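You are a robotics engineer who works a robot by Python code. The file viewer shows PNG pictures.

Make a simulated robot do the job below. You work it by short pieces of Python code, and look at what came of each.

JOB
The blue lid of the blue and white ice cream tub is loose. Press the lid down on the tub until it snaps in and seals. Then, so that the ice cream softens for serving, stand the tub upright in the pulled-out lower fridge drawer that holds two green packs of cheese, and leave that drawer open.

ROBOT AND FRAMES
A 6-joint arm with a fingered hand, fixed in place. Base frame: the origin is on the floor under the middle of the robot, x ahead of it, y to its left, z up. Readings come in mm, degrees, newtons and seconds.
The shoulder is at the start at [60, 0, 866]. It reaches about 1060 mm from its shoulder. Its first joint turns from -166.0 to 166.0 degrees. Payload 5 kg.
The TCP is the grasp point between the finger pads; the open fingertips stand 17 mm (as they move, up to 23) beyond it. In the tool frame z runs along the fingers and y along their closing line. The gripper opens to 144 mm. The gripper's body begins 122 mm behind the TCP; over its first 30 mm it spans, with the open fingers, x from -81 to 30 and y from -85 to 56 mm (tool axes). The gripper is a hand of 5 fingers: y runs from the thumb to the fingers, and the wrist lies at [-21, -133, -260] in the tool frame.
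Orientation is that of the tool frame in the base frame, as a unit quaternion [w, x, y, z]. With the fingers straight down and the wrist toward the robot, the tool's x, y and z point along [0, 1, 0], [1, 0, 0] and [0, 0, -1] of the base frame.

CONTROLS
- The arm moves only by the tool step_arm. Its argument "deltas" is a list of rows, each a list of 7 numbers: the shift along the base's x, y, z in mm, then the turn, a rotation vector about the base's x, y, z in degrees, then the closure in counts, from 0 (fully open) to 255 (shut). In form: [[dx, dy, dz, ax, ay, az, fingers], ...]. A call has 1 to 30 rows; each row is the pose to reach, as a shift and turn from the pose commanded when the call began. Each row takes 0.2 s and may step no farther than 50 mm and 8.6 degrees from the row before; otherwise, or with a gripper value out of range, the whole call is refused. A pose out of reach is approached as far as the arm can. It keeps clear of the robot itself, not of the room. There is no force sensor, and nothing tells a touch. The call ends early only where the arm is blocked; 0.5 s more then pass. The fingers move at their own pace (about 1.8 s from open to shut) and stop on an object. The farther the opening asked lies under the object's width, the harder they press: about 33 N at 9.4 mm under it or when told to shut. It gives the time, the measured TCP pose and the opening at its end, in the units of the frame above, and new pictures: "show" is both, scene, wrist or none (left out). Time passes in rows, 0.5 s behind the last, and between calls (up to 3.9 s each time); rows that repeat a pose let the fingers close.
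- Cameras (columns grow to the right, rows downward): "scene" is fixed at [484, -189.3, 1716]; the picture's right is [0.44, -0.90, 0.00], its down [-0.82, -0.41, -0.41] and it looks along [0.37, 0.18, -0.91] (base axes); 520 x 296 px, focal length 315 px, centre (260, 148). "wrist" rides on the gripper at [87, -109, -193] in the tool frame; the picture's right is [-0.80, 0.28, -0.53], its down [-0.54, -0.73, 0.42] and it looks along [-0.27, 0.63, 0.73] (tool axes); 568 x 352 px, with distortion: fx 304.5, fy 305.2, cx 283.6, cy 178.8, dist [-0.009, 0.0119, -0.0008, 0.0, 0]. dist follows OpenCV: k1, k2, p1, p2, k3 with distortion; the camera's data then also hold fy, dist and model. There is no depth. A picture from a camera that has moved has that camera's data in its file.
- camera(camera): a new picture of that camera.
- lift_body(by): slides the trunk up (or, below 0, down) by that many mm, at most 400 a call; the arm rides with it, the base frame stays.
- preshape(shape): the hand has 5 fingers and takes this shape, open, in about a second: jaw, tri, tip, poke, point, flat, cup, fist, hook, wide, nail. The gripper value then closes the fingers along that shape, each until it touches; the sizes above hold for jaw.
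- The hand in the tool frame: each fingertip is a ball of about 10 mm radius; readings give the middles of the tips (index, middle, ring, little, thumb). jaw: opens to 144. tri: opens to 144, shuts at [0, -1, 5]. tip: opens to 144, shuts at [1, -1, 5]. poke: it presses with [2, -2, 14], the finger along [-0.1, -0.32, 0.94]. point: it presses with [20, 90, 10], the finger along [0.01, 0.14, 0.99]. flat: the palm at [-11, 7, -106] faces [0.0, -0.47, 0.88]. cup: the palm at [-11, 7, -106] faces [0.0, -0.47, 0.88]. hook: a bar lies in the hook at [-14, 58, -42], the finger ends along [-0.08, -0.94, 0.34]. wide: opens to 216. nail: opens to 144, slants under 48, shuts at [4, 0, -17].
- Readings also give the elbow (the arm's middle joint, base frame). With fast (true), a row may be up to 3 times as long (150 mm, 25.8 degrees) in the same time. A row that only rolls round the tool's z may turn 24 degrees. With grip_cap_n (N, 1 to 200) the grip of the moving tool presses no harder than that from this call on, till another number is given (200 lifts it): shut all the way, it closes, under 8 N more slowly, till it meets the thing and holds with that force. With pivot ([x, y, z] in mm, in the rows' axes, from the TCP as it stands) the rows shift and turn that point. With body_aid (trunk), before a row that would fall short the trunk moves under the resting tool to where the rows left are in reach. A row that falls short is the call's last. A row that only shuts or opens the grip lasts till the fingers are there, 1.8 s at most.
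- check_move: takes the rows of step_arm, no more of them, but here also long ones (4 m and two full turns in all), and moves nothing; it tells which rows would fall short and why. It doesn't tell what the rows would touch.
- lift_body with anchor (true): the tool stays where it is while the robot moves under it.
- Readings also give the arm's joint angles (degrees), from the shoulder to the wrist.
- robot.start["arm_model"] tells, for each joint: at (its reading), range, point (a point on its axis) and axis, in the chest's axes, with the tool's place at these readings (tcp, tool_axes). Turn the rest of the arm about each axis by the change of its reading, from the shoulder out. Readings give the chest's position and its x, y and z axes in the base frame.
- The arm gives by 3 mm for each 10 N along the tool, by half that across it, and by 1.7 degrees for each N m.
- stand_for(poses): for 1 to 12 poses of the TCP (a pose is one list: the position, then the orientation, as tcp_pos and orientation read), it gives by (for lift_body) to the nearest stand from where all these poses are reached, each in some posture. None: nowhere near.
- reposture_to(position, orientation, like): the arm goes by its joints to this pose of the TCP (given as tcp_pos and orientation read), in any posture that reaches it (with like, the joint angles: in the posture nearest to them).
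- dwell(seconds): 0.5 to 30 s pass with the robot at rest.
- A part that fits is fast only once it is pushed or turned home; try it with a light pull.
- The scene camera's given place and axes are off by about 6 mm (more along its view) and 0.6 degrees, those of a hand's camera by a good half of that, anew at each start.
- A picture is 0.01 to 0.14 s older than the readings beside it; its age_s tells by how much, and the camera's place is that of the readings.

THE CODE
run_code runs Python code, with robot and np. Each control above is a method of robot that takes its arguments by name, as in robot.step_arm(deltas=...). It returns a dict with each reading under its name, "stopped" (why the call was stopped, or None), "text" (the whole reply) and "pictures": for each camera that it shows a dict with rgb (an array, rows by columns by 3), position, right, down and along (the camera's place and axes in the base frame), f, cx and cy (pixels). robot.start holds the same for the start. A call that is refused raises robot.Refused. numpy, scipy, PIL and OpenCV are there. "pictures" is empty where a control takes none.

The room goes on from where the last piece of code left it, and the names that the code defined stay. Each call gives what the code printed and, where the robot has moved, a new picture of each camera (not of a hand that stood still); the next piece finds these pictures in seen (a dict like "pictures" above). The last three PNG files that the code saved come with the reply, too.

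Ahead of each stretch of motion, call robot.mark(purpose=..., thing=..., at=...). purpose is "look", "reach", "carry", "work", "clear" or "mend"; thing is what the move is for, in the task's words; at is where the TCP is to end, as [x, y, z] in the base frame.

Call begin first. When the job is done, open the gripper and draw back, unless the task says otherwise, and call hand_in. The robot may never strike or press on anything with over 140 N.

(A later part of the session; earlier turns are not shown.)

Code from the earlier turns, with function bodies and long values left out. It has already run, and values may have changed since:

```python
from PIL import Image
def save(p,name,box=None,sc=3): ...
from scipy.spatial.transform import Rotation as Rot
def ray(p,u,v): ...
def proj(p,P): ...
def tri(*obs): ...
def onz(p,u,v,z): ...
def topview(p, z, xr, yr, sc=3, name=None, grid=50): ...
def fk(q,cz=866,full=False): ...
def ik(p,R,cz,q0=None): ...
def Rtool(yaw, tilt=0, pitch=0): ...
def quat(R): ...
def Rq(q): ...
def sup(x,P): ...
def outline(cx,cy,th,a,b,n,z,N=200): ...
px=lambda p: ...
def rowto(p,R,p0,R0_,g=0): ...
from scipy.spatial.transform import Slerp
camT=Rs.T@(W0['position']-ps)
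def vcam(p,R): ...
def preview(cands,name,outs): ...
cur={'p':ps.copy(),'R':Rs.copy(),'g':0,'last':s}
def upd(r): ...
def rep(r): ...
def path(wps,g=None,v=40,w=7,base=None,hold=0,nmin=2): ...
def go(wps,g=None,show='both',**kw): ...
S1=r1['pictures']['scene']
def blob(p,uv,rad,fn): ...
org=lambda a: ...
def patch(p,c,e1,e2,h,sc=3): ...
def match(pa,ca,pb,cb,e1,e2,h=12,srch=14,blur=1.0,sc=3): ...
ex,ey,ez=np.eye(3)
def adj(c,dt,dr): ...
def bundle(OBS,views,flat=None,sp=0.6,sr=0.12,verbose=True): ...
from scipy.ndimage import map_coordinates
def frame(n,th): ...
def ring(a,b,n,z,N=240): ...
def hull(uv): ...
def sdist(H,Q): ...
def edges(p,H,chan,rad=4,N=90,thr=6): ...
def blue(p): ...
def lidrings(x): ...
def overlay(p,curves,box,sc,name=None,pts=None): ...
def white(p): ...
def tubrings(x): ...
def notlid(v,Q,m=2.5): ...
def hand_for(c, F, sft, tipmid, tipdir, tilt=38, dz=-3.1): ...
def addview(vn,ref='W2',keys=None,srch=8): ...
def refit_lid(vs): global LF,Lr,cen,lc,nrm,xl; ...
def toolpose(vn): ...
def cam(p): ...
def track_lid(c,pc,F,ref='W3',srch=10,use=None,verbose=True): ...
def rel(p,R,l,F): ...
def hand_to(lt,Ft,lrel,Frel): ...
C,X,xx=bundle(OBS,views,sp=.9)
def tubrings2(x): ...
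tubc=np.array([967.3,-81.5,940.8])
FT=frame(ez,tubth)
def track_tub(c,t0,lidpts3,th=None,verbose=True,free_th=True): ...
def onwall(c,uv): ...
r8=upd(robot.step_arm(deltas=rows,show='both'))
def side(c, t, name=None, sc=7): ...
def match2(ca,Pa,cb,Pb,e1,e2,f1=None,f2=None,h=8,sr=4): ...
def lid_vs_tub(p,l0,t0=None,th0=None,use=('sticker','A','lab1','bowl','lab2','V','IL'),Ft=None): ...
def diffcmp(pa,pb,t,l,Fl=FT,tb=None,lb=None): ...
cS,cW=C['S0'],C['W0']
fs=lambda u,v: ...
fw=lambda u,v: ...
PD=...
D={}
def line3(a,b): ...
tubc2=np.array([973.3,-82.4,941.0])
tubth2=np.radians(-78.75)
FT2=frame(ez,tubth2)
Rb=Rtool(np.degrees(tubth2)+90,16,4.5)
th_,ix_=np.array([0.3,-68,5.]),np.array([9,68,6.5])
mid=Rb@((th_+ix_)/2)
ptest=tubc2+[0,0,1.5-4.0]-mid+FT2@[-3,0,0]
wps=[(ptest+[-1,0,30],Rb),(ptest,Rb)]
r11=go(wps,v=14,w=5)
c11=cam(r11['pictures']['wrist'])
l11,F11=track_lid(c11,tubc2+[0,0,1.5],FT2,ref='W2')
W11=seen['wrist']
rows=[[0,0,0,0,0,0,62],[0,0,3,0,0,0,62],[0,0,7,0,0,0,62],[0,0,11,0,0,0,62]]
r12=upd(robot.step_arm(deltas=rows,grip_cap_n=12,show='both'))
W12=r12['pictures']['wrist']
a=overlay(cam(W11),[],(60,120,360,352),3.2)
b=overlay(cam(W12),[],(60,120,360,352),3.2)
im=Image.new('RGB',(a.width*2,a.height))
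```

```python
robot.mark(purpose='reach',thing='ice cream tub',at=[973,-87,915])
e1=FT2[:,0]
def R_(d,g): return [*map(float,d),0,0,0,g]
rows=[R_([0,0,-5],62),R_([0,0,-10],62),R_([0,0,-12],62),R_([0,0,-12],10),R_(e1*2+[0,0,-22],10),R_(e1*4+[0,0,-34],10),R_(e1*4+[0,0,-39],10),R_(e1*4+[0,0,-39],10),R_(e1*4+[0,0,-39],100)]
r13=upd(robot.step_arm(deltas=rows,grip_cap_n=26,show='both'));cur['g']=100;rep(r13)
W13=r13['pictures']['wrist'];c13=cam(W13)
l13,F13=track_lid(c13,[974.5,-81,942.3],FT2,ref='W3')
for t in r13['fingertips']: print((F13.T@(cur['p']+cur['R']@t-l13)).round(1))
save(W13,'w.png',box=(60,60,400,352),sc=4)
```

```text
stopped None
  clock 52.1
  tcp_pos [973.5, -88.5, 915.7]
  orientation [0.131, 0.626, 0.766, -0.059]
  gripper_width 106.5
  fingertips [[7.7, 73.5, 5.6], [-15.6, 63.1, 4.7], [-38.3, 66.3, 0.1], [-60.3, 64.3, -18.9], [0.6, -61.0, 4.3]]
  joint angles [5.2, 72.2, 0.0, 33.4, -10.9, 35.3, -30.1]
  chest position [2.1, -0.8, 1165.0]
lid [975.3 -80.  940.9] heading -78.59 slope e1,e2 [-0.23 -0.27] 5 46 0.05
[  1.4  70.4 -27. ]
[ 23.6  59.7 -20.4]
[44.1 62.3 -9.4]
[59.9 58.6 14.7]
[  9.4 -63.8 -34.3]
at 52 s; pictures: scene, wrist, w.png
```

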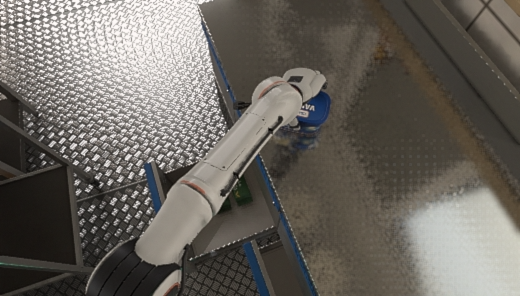

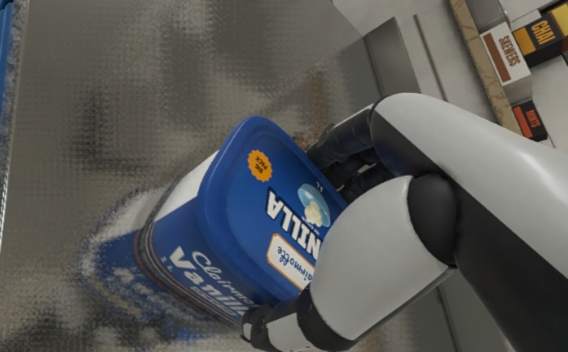

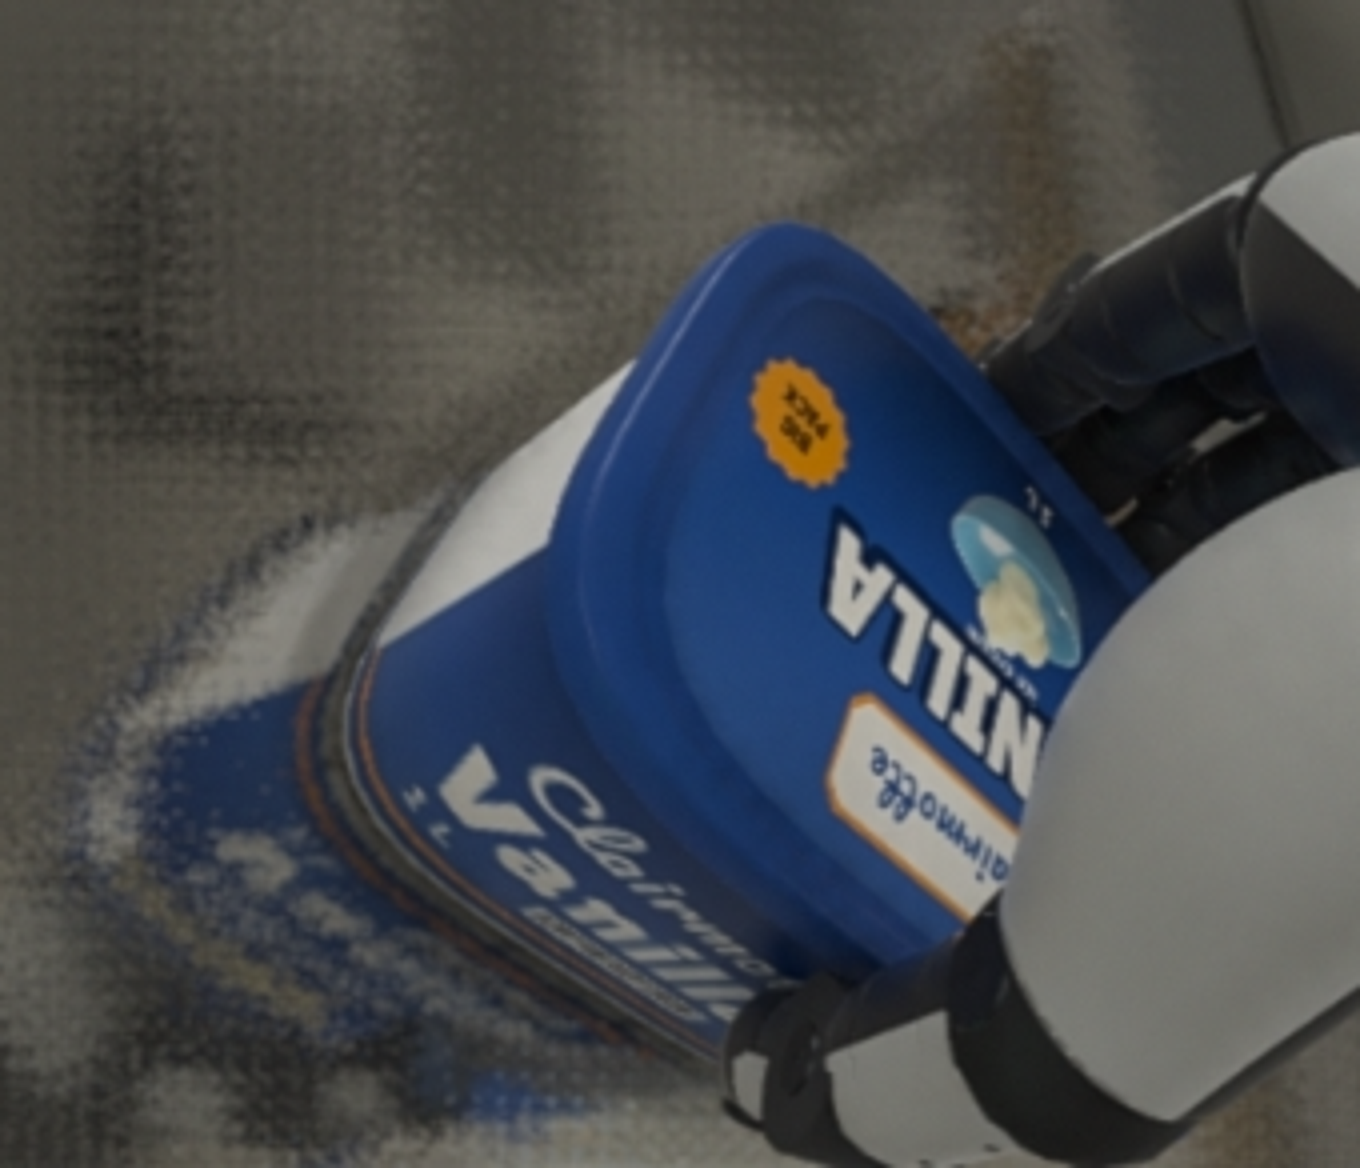

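```python
# counter height from the orange stripe and its mirror image
for v in('W2','W3'):
  c=C[v];a=np.asarray(c['rgb']).astype(float);og=a[...,0]-a[...,2]
  for u in(-45,-30,-10):
    b=49.5*(1-(abs(u)/75)**4)**.25;zs=np.arange(-110,-60,.1);uv=proj(c,tubc+np.stack([np.full(len(zs),u),np.full(len(zs),-b),zs],1)@FT.T)-.5
    pr=map_coordinates(og,[uv[:,1],uv[:,0]],order=1);i1=np.argmax(pr*(zs>-82)*(zs<-70)-1e3*((zs<-82)|(zs>-70)));i2=np.argmax(pr-1e3*(zs>-88))
    print(v,u,zs[i1].round(1),zs[i2].round(1),'bottom',((zs[i1]+zs[i2])/2).round(1))
O=np.array([430,105,0.]);DA=np.array([.730,-.683,0]);DW=np.array([.683,.730,0]);DF=np.stack([DA,DW,ez],1)
dco=lambda P:(DF.T@(np.array(P)-O)).round()
for k,v in D.items(): print(k,dco(v))
lrel,Frel=rel(cur['p'],cur['R'],l13,F13)
for ac,wc,hd in((175,135,-43),(160,138,-52),(150,140,-60)):
    lt=O+ac*DA+wc*DW+[0,0,190+87];pt_,Rt=hand_to(lt,frame(ez,np.radians(hd)),lrel,Frel)
    q,e=ik(pt_,Rt,765,[0,40,0,80,0,40,-60]);pts=fk(q,765,True)[2]
    print(ac,wc,hd,pt_.round(),q,e)
    print('  cam',dco(pt_+Rt@camT),'wrist',dco(pts[5]),'elbow',dco(pts[3]),'thumbbase',[dco(pt_+Rt@np.array(x)) for x in([30,-85,-122],[0,-85,-80],[0,-86,0])],'tips',[dco(pt_+Rt@np.array(t)) for t in r13['fingertips'][:3]])
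```

```text
W2 -45 -79.2 -101.2 bottom -90.2
W2 -30 -78.8 -101.7 bottom -90.3
W2 -10 -79.1 -101.3 bottom -90.2
W3 -45 -78.5 -101.2 bottom -89.9
W3 -30 -79.2 -101.0 bottom -90.1
W3 -10 -79.0 -101.4 bottom -90.2
ch1 logo [180. 250. 236.]
ch2 logo [288. 249. 237.]
ch1 corner [167. 206. 188.]
ch2 corner [348. 203. 202.]
ch1 far corner [170. 403. 198.]
ch2 far corner [347. 397. 204.]
front near inner [  0.  -2. 459.]
handle near outer [-50.  -1. 450.]
handle far outer [-50. 458. 452.]
front far inner [ -1. 448. 474.]
dr2 handle corner [236.  -7. 438.]
dr2 front inner [284. -10. 472.]
upper seam [375.  -0. 763.]
175 135 -43 [654.  76. 252.] [   1.6   62.8    0.    98.1  107.4   29.5 -172. ] 34.2
  cam [ 45.  10. 403.] wrist [179.   4. 517.] elbow [  51. -110.  892.] thumbbase [array([121.,  37., 354.]), array([162.,  41., 322.]), array([184.,  46., 245.])] tips [array([176., 205., 250.]), array([198., 195., 257.]), array([219., 197., 268.])]
160 138 -52 [643.  88. 252.] [ -4.4  62.    0.  109.1  -8.  -41.4  -8.8] 0.0
  cam [ 12.  35. 403.] wrist [ 94. -11. 498.] elbow [ 25. -86. 897.] thumbbase [array([ 92.,  50., 354.]), array([132.,  47., 322.]), array([155.,  49., 245.])] tips [array([172., 207., 250.]), array([192., 193., 257.]), array([213., 193., 268.])]
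150 140 -60 [636.  96. 252.] [ -8.6  61.6   0.  110.8   7.  -42.4 -11.9] 0.0
  cam [-11.  58. 403.] wrist [ 64.   2. 498.] elbow [  6. -71. 899.] thumbbase [array([ 70.,  62., 354.]), array([110.,  53., 322.]), array([133.,  52., 245.])] tips [array([172., 207., 250.]), array([190., 190., 257.]), array([210., 187., 268.])]
at 52 s; pictures: none, as the robot has not moved
```

```python
ac,wc,hd=205,142,-45
FD=frame(ez,np.radians(hd));lt=O+ac*DA+wc*DW+[0,0,190+91.5]
pfin,Rfin=hand_to(lt,FD,lrel,Frel);print(pfin)
tubpts=np.vstack([ring(75,49,4,-91.5,24),ring(85.5,58.5,4,0,24)])
plift=cur['p']+[-12,4,60]
qa,e=ik(plift,cur['R'],1165,r13['joint angles']);print(qa,e)
for zh in(960,900,860):
    ph=np.array([pfin[0],pfin[1],zh]);qb,e=ik(ph,Rfin,1165,[0,20,0,110,-30,-20,0]);print('hover',zh,qb,e)
    for t in np.linspace(0,1,9):
        p_,R_t=fk(qa*(1-t)+qb*t,1165);Fq=R_t@Frel;Pq=(p_+R_t@lrel)+tubpts@Fq.T;dq=(Pq-O)@DF
        print('   ',p_.round(),'amax',dq[:,0].max().round(),'zmin',dq[:,2].min().round(),'tilt',np.degrees(np.arccos(Fq[2,2])).round(1))
for cz in(765,690,590):
    q=qb
    for z in(600,500,400,300,255):
        q,e=ik(np.array([pfin[0],pfin[1],z]),Rfin,cz,q);pts=fk(q,cz,True)[2];print(cz,z,q,e,'wrist',dco(pts[5]))
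```

```text
[679.95860945  60.56444052 256.30159831]
[  5.1  65.1   0.   38.2 -11.6  38.2 -30.7] 0.0
hover 960 [  1.5  21.8   0.  115.2 -91.4 -22.6  58.4] 0.0
    [961. -85. 976.] amax 602.0 zmin 909.0 tilt 0.4
    [ 953. -105.  987.] amax 607.0 zmin 913.0 tilt 5.3
    [ 943. -111. 1000.] amax 605.0 zmin 920.0 tilt 10.1
    [ 929. -105. 1010.] amax 593.0 zmin 927.0 tilt 13.6
    [ 908.  -85. 1016.] amax 565.0 zmin 930.0 tilt 15.4
    [ 875.  -54. 1013.] amax 519.0 zmin 927.0 tilt 15.0
    [ 828.  -16. 1002.] amax 456.0 zmin 919.0 tilt 12.4
    [763.  23. 983.] amax 376.0 zmin 907.0 tilt 7.3
code43:12: RuntimeWarning: invalid value encountered in arccos
  print('   ',p_.round(),'amax',dq[:,0].max().round(),'zmin',dq[:,2].min().round(),'tilt',np.degrees(np.arccos(Fq[2,2])).round(1))
    [680.  60. 960.] amax 291.0 zmin 894.0 tilt nan
hover 900 [  1.5  28.9   0.  115.5 -70.8 -23.   36.8] 0.0
    [961. -85. 976.] amax 602.0 zmin 909.0 tilt 0.4
    [950. -99. 972.] amax 602.0 zmin 899.0 tilt 4.4
    [ 937. -103.  969.] amax 592.0 zmin 891.0 tilt 8.3
    [918. -97. 965.] amax 577.0 zmin 884.0 tilt 11.1
    [894. -80. 959.] amax 548.0 zmin 876.0 tilt 12.4
    [860. -53. 949.] amax 504.0 zmin 866.0 tilt 12.1
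    [815. -19. 934.] amax 446.0 zmin 855.0 tilt 9.9
    [755.  20. 917.] amax 373.0 zmin 843.0 tilt 5.9
    [679.  60. 899.] amax 291.0 zmin 833.0 tilt 0.1
hover 860 [  1.5  34.    0.  114.8 -59.  -24.8  25.1] 0.0
    [961. -85. 976.] amax 602.0 zmin 909.0 tilt 0.4
    [950. -96. 963.] amax 599.0 zmin 891.0 tilt 4.0
    [934. -98. 951.] amax 588.0 zmin 874.0 tilt 7.5
    [914. -91. 939.] amax 569.0 zmin 859.0 tilt 10.0
    [888. -75. 926.] amax 539.0 zmin 845.0 tilt 11.2
    [854. -50. 911.] amax 496.0 zmin 830.0 tilt 10.9
    [809. -18. 894.] amax 440.0 zmin 815.0 tilt 9.0
    [752.  20. 876.] amax 370.0 zmin 803.0 tilt 5.3
    [680.  60. 860.] amax 291.0 zmin 794.0 tilt nan
765 600 [   1.4   17.6    0.   114.2 -104.6  -24.    73.3] 0.0 wrist [157. -13. 846.]
765 500 [  1.5  28.9   0.  115.5 -70.8 -23.   36.8] 0.0 wrist [157. -14. 745.]
765 400 [  1.5  42.2   0.  112.7 -45.7 -28.4  12.7] 0.0 wrist [158. -14. 646.]
765 300 [  1.5  56.8   0.  106.  -32.8 -34.7   1.7] 0.0 wrist [158. -14. 546.]
765 255 [  1.5  63.6   0.  101.7 -29.5 -36.9  -0.9] 0.0 wrist [158. -14. 501.]
690 600 [   1.4   11.2    0.   110.7 -123.   -30.    96.5] 0.0 wrist [157. -13. 846.]
690 500 [  1.5  20.2   0.  114.9 -96.6 -22.9  64.1] 0.0 wrist [158. -14. 746.]
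690 400 [  1.5  32.    0.  115.1 -63.1 -24.   29.2] 0.0 wrist [158. -14. 646.]
690 300 [  1.5  45.8   0.  111.4 -41.5 -30.1   9. ] 0.0 wrist [157. -14. 546.]
690 255 [  1.5  52.4   0.  108.4 -35.7 -33.    4. ] 0.0 wrist [157. -14. 501.]
590 600 [   1.4    5.8    0.   102.6 -134.9  -41.9  117.2] 0.0 wrist [157. -13. 846.]
590 500 [   1.4   11.2    0.   110.7 -123.   -30.    96.5] 0.0 wrist [157. -13. 746.]
590 400 [  1.5  20.2   0.  114.9 -96.6 -22.9  64.1] 0.0 wrist [158. -14. 646.]
590 300 [  1.5  32.    0.  115.1 -63.1 -24.   29.2] 0.0 wrist [158. -14. 546.]
590 255 [  1.5  38.1   0.  113.9 -51.7 -26.5  18.2] 0.0 wrist [158. -14. 501.]
at 52 s; pictures: none, as the robot has not moved
```

```python
ac,wc,hd=205,142,-44
FD=frame(ez,np.radians(hd));lt=O+ac*DA+wc*DW+[0,0,190+91.5]
pfin,Rfin=hand_to(lt,FD,lrel,Frel)
ph=np.array([pfin[0],pfin[1],995])
sl=Slerp([0,1],Rot.from_matrix([cur['R'],Rfin]))
wps=[(cur['p']+[-4,1,35],cur['R']),(cur['p']+[-60,28,70],sl(.2).as_matrix()),(ph,Rfin)]
rows=path(wps,v=22,w=4);print(len(rows),robot.check_move(deltas=rows)['text'])
q=np.array(r13['joint angles'])
for rw in rows:
    q,e=ik(cur['p']+rw[:3],Rot.from_rotvec(np.radians(rw[3:6])).as_matrix()@cur['R'],1165,q);print(np.round(cur['p']+rw[:3]),q,e)
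for z in(425,350,300,256,245):
    q,e=ik(np.array([pfin[0],pfin[1],z]),Rfin,595,q);pts=fk(q,595,True)[2];print(z,q,e,dco(pts[5]),dco(pts[4]),dco(pts[3]))
print(r13['trunk travel left (down, up)'])
```

```text
22 every row is in reach
fingertips at the last pose, as now bent (base frame): [[725.0, 121.0, 993.0], [734.0, 98.0, 998.0], [751.0, 86.0, 1010.0], [759.0, 72.0, 1034.0], [638.0, 19.0, 985.0]]
[973. -88. 918.] [  5.3  73.7   0.   30.4 -11.1  37.2 -30.8] 0.0
[973. -88. 927.] [  5.3  72.9   0.   30.7 -11.2  37.8 -31. ] 0.0
[972. -88. 939.] [  5.3  71.4   0.   31.7 -11.4  38.4 -31.1] 0.0
[969. -87. 953.] [  5.3  69.3   0.   33.8 -11.   38.4 -31.7] 0.0
[958. -82. 966.] [  5.4  64.2   0.   41.2  -7.5  35.7 -34.9] 0.0
[939. -73. 978.] [  5.3  58.    0.   50.7  -3.4  31.9 -38. ] 0.0
[918. -63. 985.] [  5.1  52.9   0.   58.9   1.   28.5 -41.8] 0.0
[901. -54. 987.] [  5.   49.2   0.   65.1   6.2  26.  -46.9] 0.0
[883. -46. 988.] [  4.9  45.9   0.   70.6  11.9  24.1 -53.1] 0.0
[866. -37. 990.] [  4.8  42.9   0.   75.7  18.   22.7 -59.8] 0.0
[848. -28. 991.] [  4.6  40.    0.   80.4  24.3  21.7 -67. ] 0.0
[830. -18. 992.] [  4.5  37.3   0.   84.8  30.6  21.1 -74.5] 0.0
[811.  -9. 993.] [  4.3  34.7   0.   89.   36.7  20.9 -81.9] 0.0
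[793.   1. 993.] [  4.1  32.2   0.   93.1  42.4  20.9 -89.1] 0.0
[774.  10. 994.] [  3.8  29.7   0.   96.9  47.6  21.3 -96. ] 0.0
[755.  20. 994.] [   3.5   27.3    0.   100.7   52.1   21.8 -102.3] 0.0
[736.  31. 995.] [   3.1   24.9    0.   104.3   56.1   22.5 -108.1] 0.0
[717.  41. 995.] [   2.7   22.6    0.   107.8   59.4   23.3 -113.2] 0.0
[701.  49. 995.] [   2.3   20.7    0.   110.6   61.8   24.  -117. ] 0.0
[689.  56. 995.] [   2.    19.4    0.   112.5   63.2   24.5 -119.5] 0.0
[682.  59. 995.] [   1.8   18.6    0.   113.7   64.    24.8 -121. ] 0.0
[680.  61. 995.] [   1.7   18.3    0.   114.1   64.3   24.9 -121.4] 0.0
425 [   1.7   18.3    0.   114.1   64.3   24.9 -121.4] 0.0 [160. -14. 671.] [   5. -150.  859.] [ -87. -232.  919.]
350 [   1.7   26.6    0.   115.2   89.3   23.5 -147.4] 0.0 [160. -14. 596.] [  31. -128.  815.] [ -53. -202.  894.]
300 [   1.7   32.9    0.   114.7  103.7   25.  -163.6] 0.0 [160. -14. 546.] [  48. -113.  781.] [ -30. -181.  871.]
256 [   1.9   38.8    0.   112.9  110.4   26.8 -172. ] 2.6 [164. -13. 504.] [  64. -100.  749.] [  -9. -164.  846.]
245 [   2.    40.4    0.   111.9  110.1   27.  -172. ] 4.7 [167. -11. 494.] [ 69. -97. 741.] [  -3. -160.  839.]
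[-575.0, 15.0]
at 52 s; pictures: scene, wrist
```

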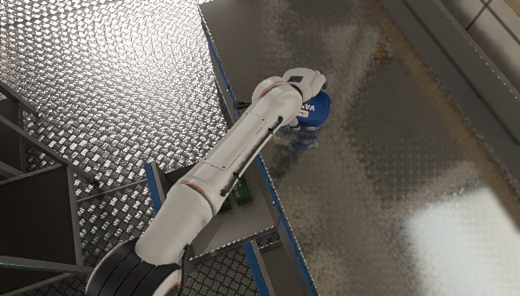

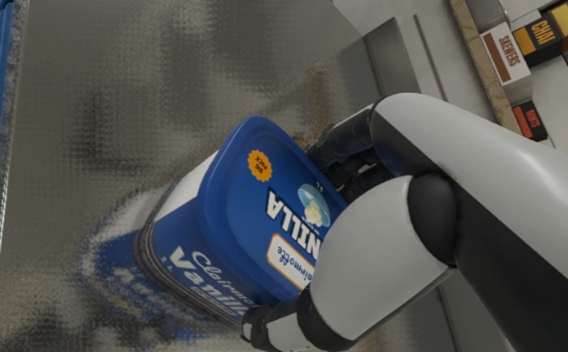

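```python
def ikpath(q,p0,R0_,p1,R1,cz,n=12):
    sl=Slerp([0,1],Rot.from_matrix([R0_,R1]))
    for t in np.linspace(0,1,n+1)[1:]: q,e=ik(p0*(1-t)+p1*t,sl(t).as_matrix(),cz,q)
    return q,e
qb,e=ik(np.array([pfin[0],pfin[1],830]),Rfin,1165,[1.5,36,0,114,-55,-26,20]);print('hover',qb,e)
for pm,hm in(([760,15,975],-78),([745,25,975],-75),([730,35,975],-72),([745,25,975],-70)):
    pm=np.array(pm,float);Rm=Rot.from_euler('z',hm+78.6,degrees=True).as_matrix()@cur['R']
    qm,e=ikpath(qa,plift,cur['R'],pm,Rm,1165);print(pm,hm,qm,e)
    out=[]
    for t in np.linspace(0,1,7):
        p_,R_t=fk(qm*(1-t)+qb*t,1165);Fq=R_t@Frel;Pq=(p_+R_t@lrel)+tubpts@Fq.T;dq=(Pq-O)@DF
        out.append((int(dq[:,0].max()),int(dq[:,2].min()),round(float(np.degrees(np.arccos(min(1,Fq[2,2])))),1)))
    print('    amax,zmin,tilt',out)
```

```text
hover [  1.7  38.2   0.  113.6 -53.7 -27.   19.4] 0.0
[760.  15. 975.] -78 [ -3.4  28.6   0.  101.7 -48.4  10.3  26.2] 0.0
    amax,zmin,tilt [(386, 908, 0.4), (379, 880, 0.9), (367, 853, 1.6), (353, 828, 1.8), (336, 804, 1.6), (314, 783, 1.0), (290, 763, 0.0)]
[745.  25. 975.] -75 [ -3.7  26.6   0.  104.9 -45.    7.7  22.2] 0.0
    amax,zmin,tilt [(368, 908, 0.3), (364, 881, 1.0), (355, 855, 1.6), (344, 830, 1.8), (330, 806, 1.7), (312, 784, 1.1), (290, 763, 0.0)]
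[730.  35. 975.] -72 [ -4.   24.6   0.  108.  -37.5   5.2  14.1] 0.0
    amax,zmin,tilt [(350, 908, 0.3), (349, 883, 1.1), (345, 857, 1.9), (338, 832, 2.2), (326, 808, 2.0), (310, 785, 1.3), (290, 763, 0.0)]
[745.  25. 975.] -70 [ -2.1  26.4   0.  105.1  -1.5   5.3 -24.6] 0.0
    amax,zmin,tilt [(368, 909, 0.2), (375, 883, 2.9), (374, 857, 4.9), (366, 833, 5.7), (349, 809, 5.2), (324, 785, 3.3), (290, 763, 0.0)]
at 52 s; pictures: none, as the robot has not moved
```

```python
robot.mark(purpose='carry',thing='ice cream tub',at=[680,61,256])
pm=np.array([742,24,980.]);Rm=cur['R'].copy()
qm,e=ikpath(qa,plift,cur['R'],pm,Rm,1165)
phov=np.array([pfin[0],pfin[1],900]);qb,e=ik(phov,Rfin,1165,[1.5,29,0,115,-70,-23,36]);print(qm,qb)
for t in np.linspace(0,1,7):
    p_,R_t=fk(qm*(1-t)+qb*t,1165);Fq=R_t@Frel;Pq=(p_+R_t@lrel)+tubpts@Fq.T;dq=(Pq-O)@DF
    print((int(dq[:,0].max()),int(dq[:,2].min()),round(float(np.degrees(np.arccos(min(1,Fq[2,2])))),1)),end='')
wps=[(cur['p']+[-4,1,32],cur['R']),(cur['p']+[-55,26,60],cur['R']),(pm,Rm)]
print(robot.check_move(deltas=path(wps,v=24,w=4))['text'])
r14=go(wps,v=24,w=4)
c14=cam(r14['pictures']['wrist'])
l14,F14=track_lid(c14,cur['p']+cur['R']@lrel,cur['R']@Frel,ref='W3')
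print('in hand',lrel.round(1),rel(cur['p'],cur['R'],l14,F14)[0].round(1))
```

```text
[ -4.7  25.9   0.  105.1 -56.5  11.   35.2] [  1.7  29.    0.  115.2 -72.4 -23.9  37.8]
(367, 913, 0.3)(363, 900, 0.9)(355, 886, 1.5)(344, 872, 1.8)(330, 858, 1.6)(311, 845, 1.0)(289, 833, 0.0)every row is in reach
fingertips at the last pose, as now bent (base frame): [[811.0, 49.0, 977.0], [806.0, 24.0, 983.0], [813.0, 4.0, 994.0], [812.0, -11.0, 1018.0], [682.0, 13.0, 970.0]]
16 rows
  stopped None
  clock 55.8
  tcp_pos [740.3, 27.3, 979.7]
  orientation [0.129, 0.625, 0.768, -0.06]
  gripper_width 106.5
  fingertips [[9.7, 73.3, 5.3], [-14.5, 63.3, 5.7], [-38.3, 66.3, 0.1], [-60.3, 64.3, -18.9], [1.4, -60.3, 3.9]]
  joint angles [-4.9, 25.6, 0.0, 105.5, -56.5, 11.1, 35.3]
  chest position [1.9, -0.3, 1165.0]
lid [ 743.3   32.9 1004.2] heading -78.53 slope e1,e2 [ 0.54 -0.53] 5 45 0.09
in hand [  0.8   5.4 -26.1] [ -2.    5.8 -24.6]
at 56 s; pictures: scene, wrist
```

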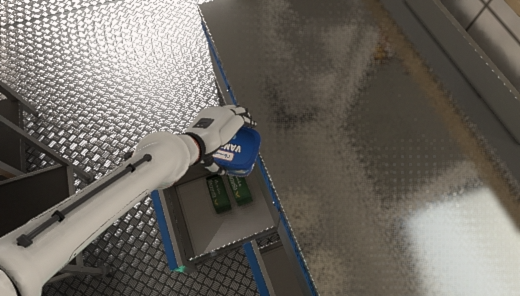

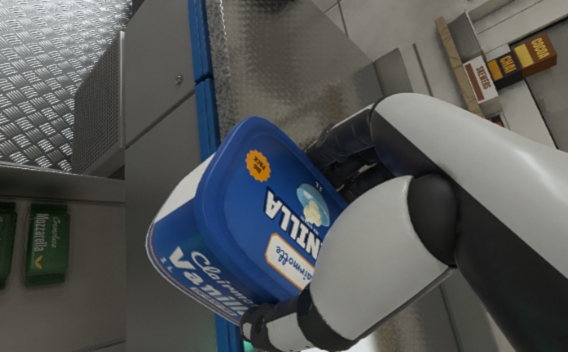

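```python
lrel,Frel=rel(cur['p'],cur['R'],l14,F14)
pfin,Rfin=hand_to(lt,FD,lrel,Frel)
phov=np.array([pfin[0],pfin[1],905]);qb,e=ik(phov,Rfin,1165,qb);print(phov,qb)
r15=upd(robot.reposture_to(position=[float(v) for v in phov],orientation=quat(Rfin),like=[float(v) for v in qb]));rep(r15)
W15=robot.camera(camera='wrist')['pictures']['wrist']
ok=r15['stopped'] is None and np.linalg.norm(cur['p']-phov)<10 and r15['joint angles'][5]<0
if ok:
    r16=upd(robot.lift_body(by=-400));rep(r16)
```

```text
[677.3200248   62.66958015 905.        ] [  1.9  28.3   0.  115.2 -75.9 -24.3  41.9]
  stopped None
  clock 57.5
  tcp_pos [675.8, 62.4, 906.1]
  orientation [0.139, 0.367, 0.92, -0.013]
  gripper_width 106.6
  fingertips [[7.9, 74.9, 4.8], [-15.8, 63.4, 5.5], [-38.9, 67.6, 1.3], [-60.3, 64.3, -18.9], [1.4, -60.3, 3.9]]
  joint angles [1.9, 27.9, 0.0, 115.6, -75.6, -24.5, 41.4]
  chest position [1.8, -0.4, 1165.0]
  stopped None
  clock 62.9
  tcp_pos [677.6, 62.1, 506.1]
  orientation [0.138, 0.368, 0.919, -0.014]
  gripper_width 106.6
  fingertips [[8.7, 74.2, 5.2], [-15.8, 63.4, 5.5], [-38.5, 67.2, 0.3], [-60.3, 64.3, -18.9], [1.4, -60.3, 3.9]]
  joint angles [2.0, 28.1, 0.0, 115.5, -75.5, -24.5, 41.4]
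  chest position [1.5, 0.2, 766.9]
at 63 s; pictures: scene, wrist
```

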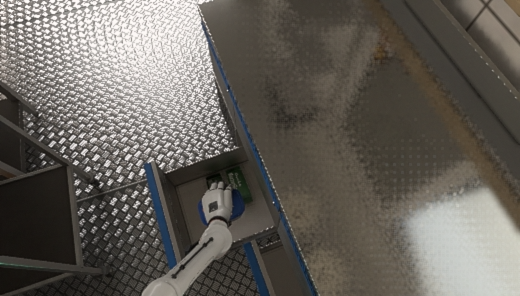

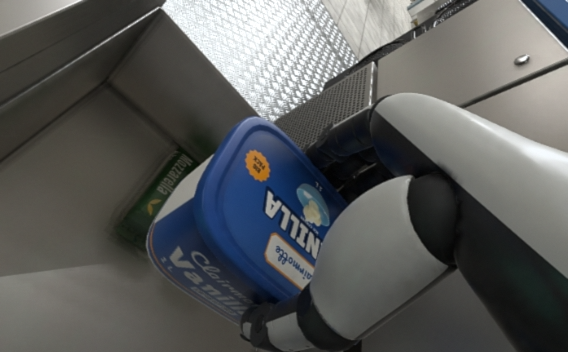

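```python
W16=seen['wrist'];S16=seen['scene'];c15=cam(W15);c16=cam(W16)
def bright(p,g=0.7):
    return dict(p,rgb=(255*(np.asarray(p['rgb'])/255.)**g).astype(np.uint8))
save(bright(W15),'w15.png',box=(0,0,330,352),sc=4);save(bright(W16),'w16.png',box=(0,0,330,352),sc=4);save(bright(S1),'s.png',box=(140,150,230,230),sc=12)
```

```text
at 63 s; pictures: w15.png, w16.png, s.png
```

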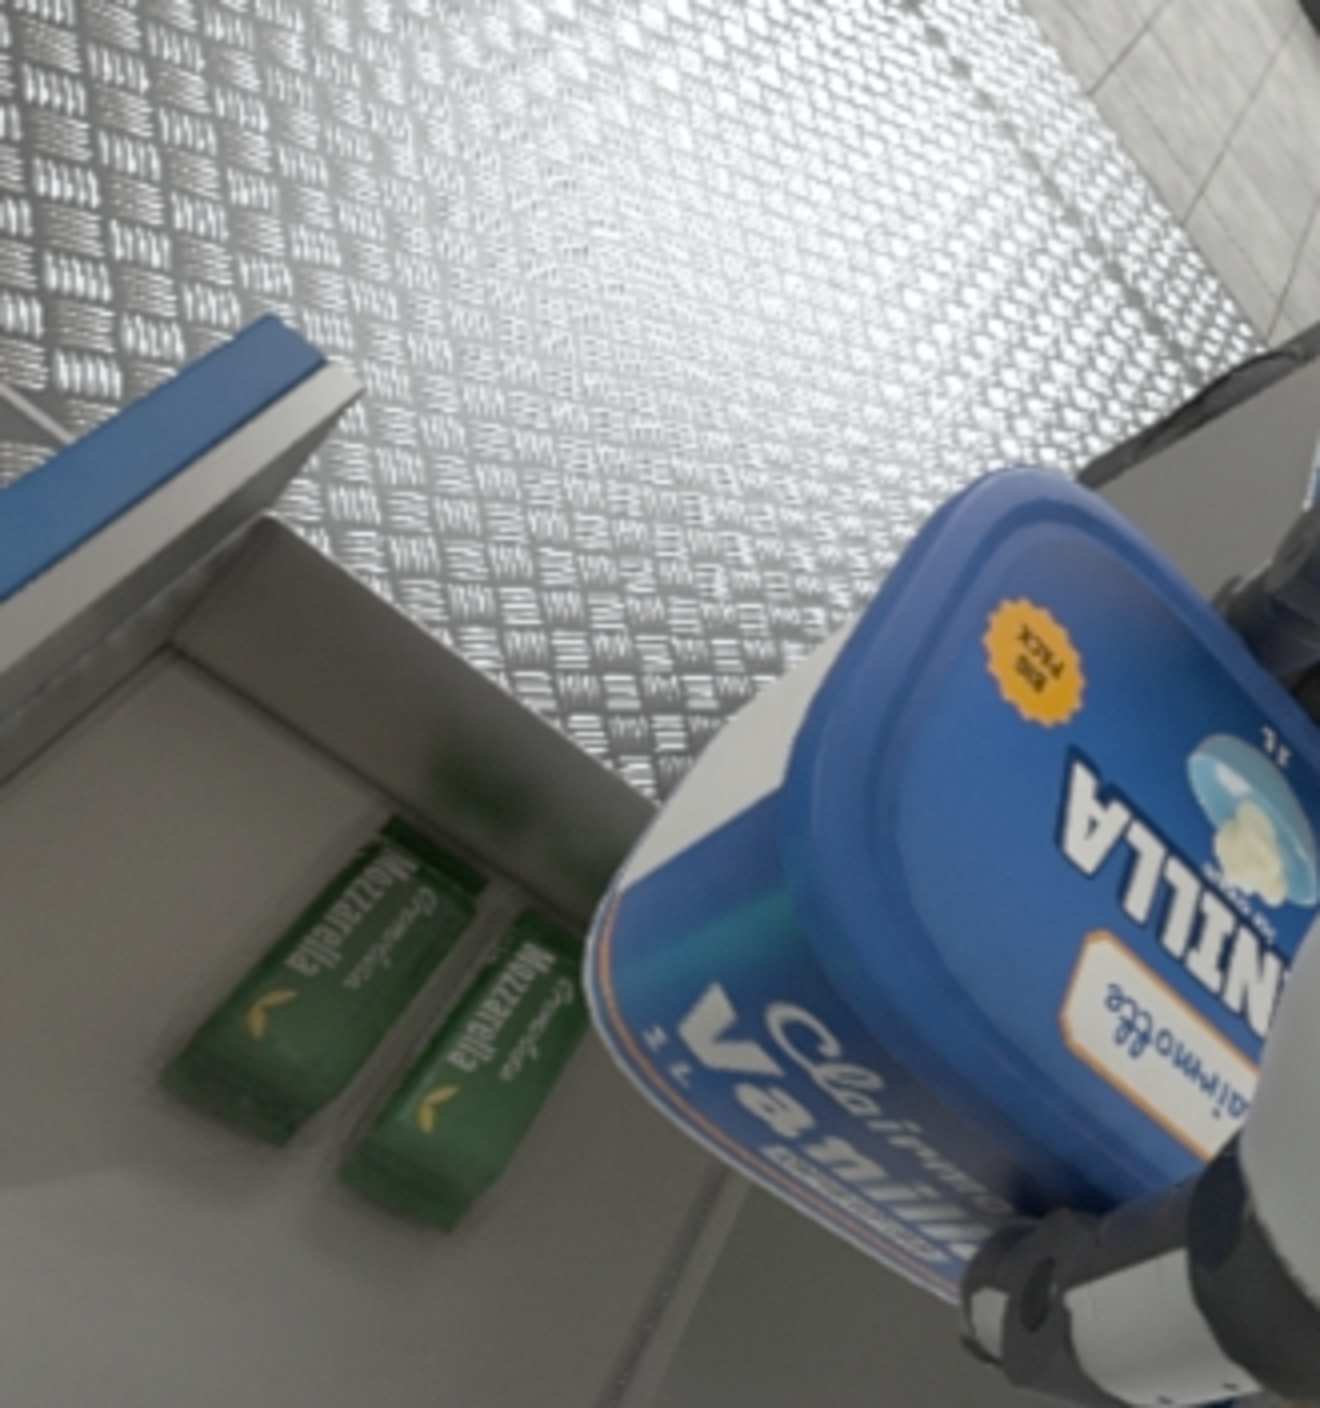

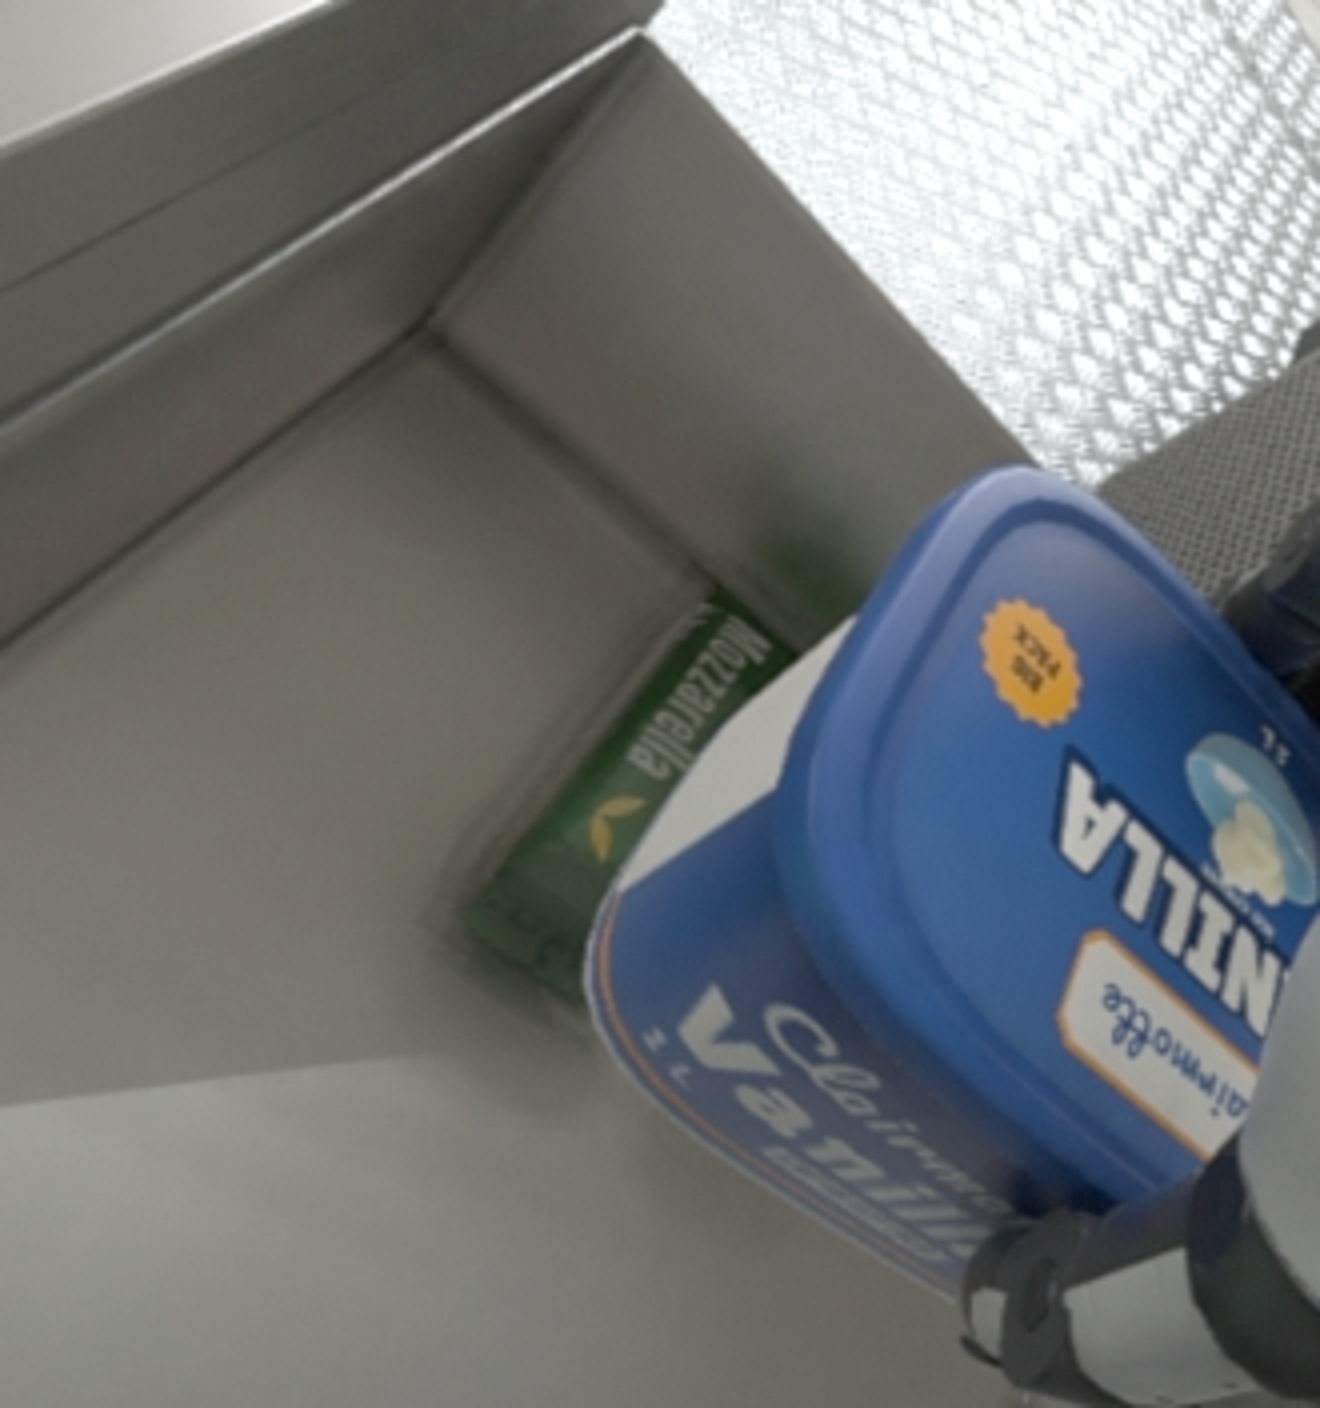

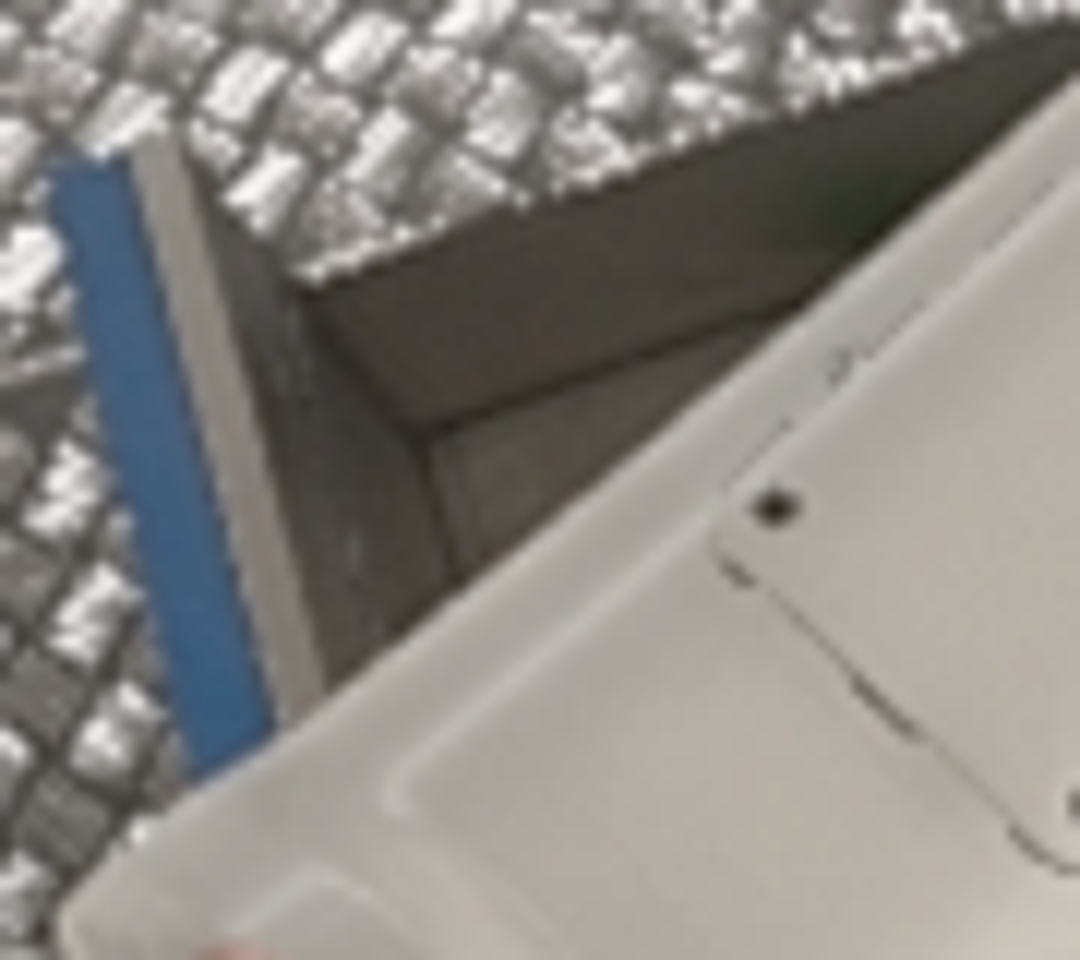

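```python
q4=lambda u,v:(u/4,v/4);s12=lambda u,v:(140+u/12,150+v/12)
pts={'floor corner':[(c15,*q4(170,646)),(c16,*q4(428,324)),(cS,*s12(424,438))],
'wall top corner':[(c15,*q4(268,517)),(c16,*q4(640,34)),(cS,*s12(305,290))],
'ch1 logo':[(c15,*q4(268,1008)),(c16,*q4(610,822)),(cW,*fw(655,568))],
'ch1 corner':[(c15,*q4(160,1082)),(c16,*q4(460,918)),(cW,*fw(638,665))],
'ch1 corner2':[(c15,*q4(285,1143)),(cW,*fw(770,635))],
'ch2 corner':[(c15,*q4(450,1232)),(cW,*fw(945,582)),(cS,*fs(858,495))],
'front far':[(c15,*q4(362,385)),(cW,*fw(162,100)),(cS,*s12(172,130))]}
for k,v in pts.items():
    P_,e=tri(*v);print(k,dco(P_),P_,e,'two',dco(tri(*v[:2])[0]))
zw=tri(*pts['wall top corner'])[0][2];zf=tri(*pts['floor corner'])[0][2]
print('near wall top S',[dco(onz(cS,*fs(*p),zw)) for p in((425,905),(1000,680))],'W',[dco(onz(cW,*fw(*p),zw)) for p in((400,1065),(1240,745))])
print('far wall',[dco(onz(c15,*q4(*p),zw)) for p in((268,517),(655,803))],[dco(onz(c16,*q4(*p),zw)) for p in((645,34),(1030,462))])
print('floor edges',[dco(onz(c16,*q4(*p),zf)) for p in((0,645),(428,324),(720,585))])
print('dr2',[dco(onz(cS,*fs(*p),455)) for p in((790,800),(845,785))])
l16,F16=track_lid(c16,cur['p']+cur['R']@lrel,cur['R']@Frel,ref='W3');print(dco(l16))
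```

```text
floor corner [  7. 418. 178.] [721.1 405.2 178.3] [np.float64(1.9), np.float64(0.4), np.float64(1.8)] two [  6. 423. 172.]
wall top corner [  6. 419. 364.] [720.6 407.5 364.4] [np.float64(3.0), np.float64(2.3), np.float64(4.1)] two [  3. 425. 360.]
ch1 logo [181. 255. 224.] [736.2 167.9 223.5] [np.float64(1.2), np.float64(1.4), np.float64(2.3)] two [180. 258. 219.]
ch1 corner [165. 207. 189.] [692.4 143.7 188.9] [np.float64(1.0), np.float64(2.6), np.float64(1.6)] two [165. 208. 187.]
ch1 corner2 [223. 188. 270.] [721.4  90.4 269.8] [np.float64(1.9), np.float64(1.9)] two [223. 188. 270.]
ch2 corner [348. 204. 199.] [823.9  16.  198.8] [np.float64(0.9), np.float64(1.1), np.float64(0.6)] two [306. 177. 327.]
front far [ -2. 443. 480.] [731.6 429.9 479.8] [np.float64(0.8), np.float64(2.5), np.float64(2.2)] two [ -3. 449. 472.]
near wall top S [array([ 18.,  23., 364.]), array([377.,  24., 364.])] W [array([ 12.,  27., 364.]), array([430.,  26., 364.])]
far wall [array([  4., 423., 364.]), array([260., 427., 364.])] [array([  4., 421., 364.]), array([203., 419., 364.])]
floor edges [array([  5., 206., 178.]), array([  7., 418., 178.]), array([169., 416., 178.])]
dr2 [array([236.,  -9., 455.]), array([267., -12., 455.])]
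lid [675.7  69.1 531.6] heading -43.89 slope e1,e2 [ 0.31 -0.03] 5 41 0.07
[204. 142. 532.]
at 63 s; pictures: none, as the robot has not moved
```

```python
ims=[]
for r in (r8,r11,r13):
    Sx=dict(C['S0'],rgb=r['pictures']['scene']['rgb']);cw=r['pictures']['wrist'];P_=np.array(cw['position'])
    u,v=proj(Sx,P_)[0];box=(int(u)-25,int(v)-25,int(u)+35,int(v)+25)
    circ=P_+20*(np.cos(np.linspace(0,6.28,40))[:,None]*Sx['right']+np.sin(np.linspace(0,6.28,40))[:,None]*Sx['down'])
    ims.append(overlay(bright(Sx),[circ,np.array([P_,P_+30*np.array(cw['along'])])],box,10))
im=Image.new('RGB',(1800,500));[im.paste(a,(600*i,0)) for i,a in enumerate(ims)];im.save('t.png')
save(bright(S16),'s.png',box=(140,150,300,296),sc=8)
```

```text
at 63 s; pictures: t.png, s.png
```

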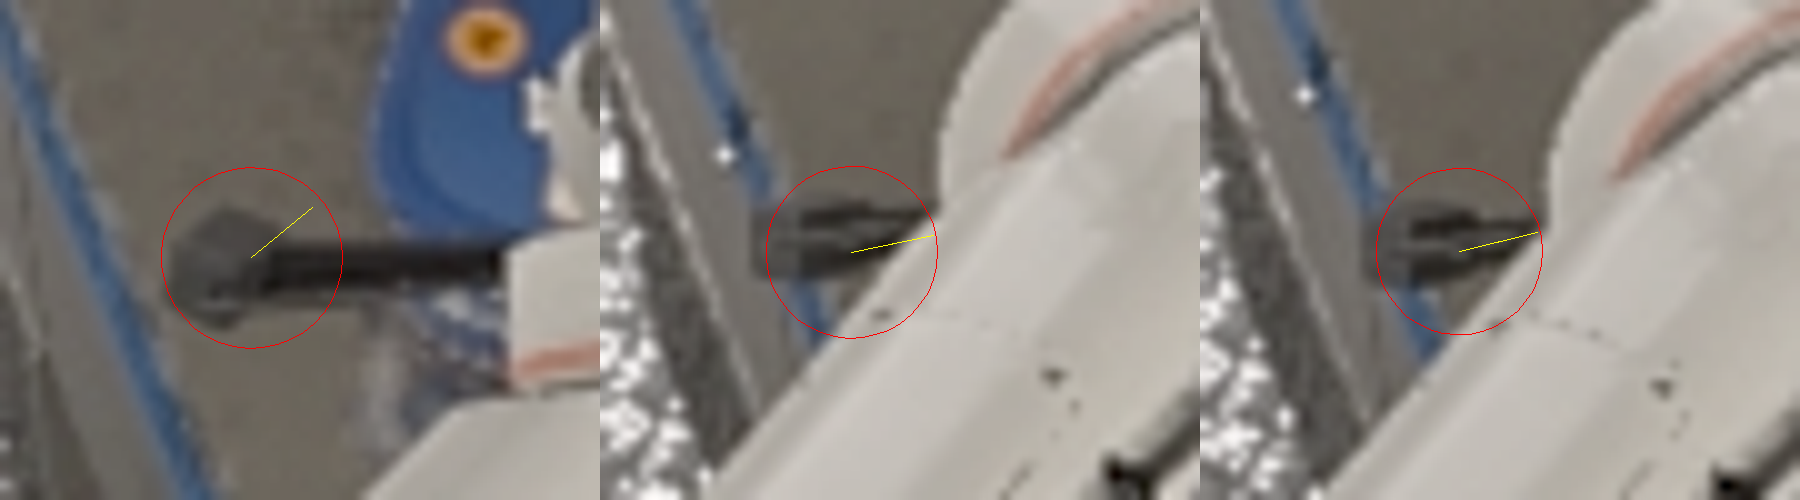

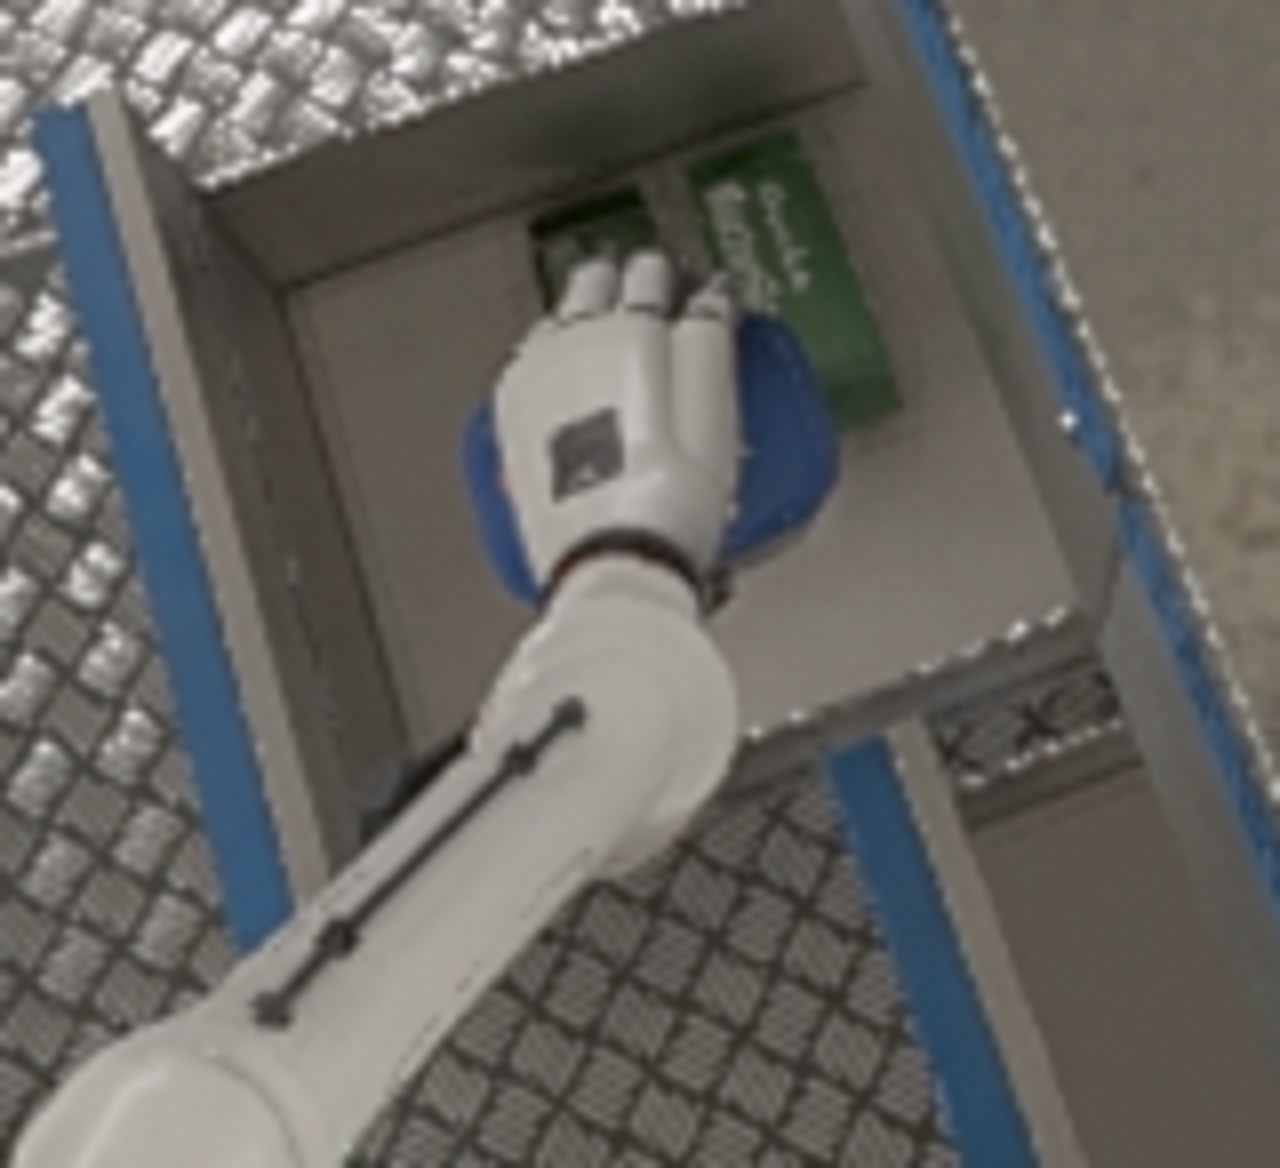

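```python
lrel,Frel=rel(cur['p'],cur['R'],l16,F16)
ac,wc,hd=196,145,-44
FD=frame(ez,np.radians(hd));lt=O+ac*DA+wc*DW+[0,0,175+91.5-1.5]
pfin,Rfin=hand_to(lt,FD,lrel,Frel);print(pfin,'cam',dco(pfin+Rfin@camT),'thumb base',dco(pfin+Rfin@[30,-85,-122]))
robot.mark(purpose='carry',thing='ice cream tub',at=[float(v) for v in pfin.round()])
p0,R0c=cur['p'].copy(),cur['R'].copy();H=p0[2]-pfin[2]
hs=[H-8,H-28,H-56,H-88,H-120,H-152,H-182,H-208,40,25,14,7,3,0]
sl=Slerp([0,1],Rot.from_matrix([R0c,Rfin]));rows=[]
for i,h in enumerate(hs):
    t=min(1,(i+1)/4);rows.append(rowto(np.r_[(p0*(1-t)+pfin*t)[:2],pfin[2]+h],sl(t).as_matrix(),p0,R0c,cur['g']))
print(np.round(hs),robot.check_move(deltas=rows)['text'])
r17=upd(robot.step_arm(deltas=rows,show='both'));rep(r17)
W17=r17['pictures']['wrist'];c17=cam(W17)
l17,F17=track_lid(c17,cur['p']+cur['R']@lrel,cur['R']@Frel,ref='W3');print(dco(l17),rel(cur['p'],cur['R'],l17,F17)[0].round(1),lrel.round(1))
save(bright(W17),'w.png',box=(0,0,400,352),sc=3.5);save(bright(r17['pictures']['scene']),'s.png',box=(140,150,300,296),sc=8)
```

```text
[673.88486384  70.04203047 239.50826493] cam [ 65.  22. 394.] thumb base [141.  48. 343.]
[259. 239. 211. 179. 147. 115.  85.  59.  40.  25.  14.   7.   3.   0.] every row is in reach
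fingertips at the last pose, as now bent (base frame): [[719.0, 130.0, 237.0], [729.0, 105.0, 242.0], [746.0, 93.0, 254.0], [754.0, 79.0, 277.0], [632.0, 27.0, 229.0]]
  stopped None
  clock 66.5
  tcp_pos [674.5, 69.9, 238.7]
  orientation [0.133, 0.37, 0.919, -0.012]
  gripper_width 105.9
  fingertips [[8.7, 74.2, 5.2], [-15.9, 63.8, 6.1], [-39.3, 68.1, 0.7], [-60.3, 64.3, -18.9], [-0.8, -59.9, 4.1]]
  joint angles [1.1, 65.9, 0.0, 100.2, -31.4, -37.6, 1.1]
  chest position [1.8, 0.2, 766.9]
lid [676.2  79.7 261.7] heading -41.35 slope e1,e2 [-1.65 -0.11] 5 26 0.21
[197. 150. 262.] [ -0.4  10.  -22.9] [ -0.7   5.8 -25.8]
at 67 s; pictures: scene, wrist, w.png, s.png
```

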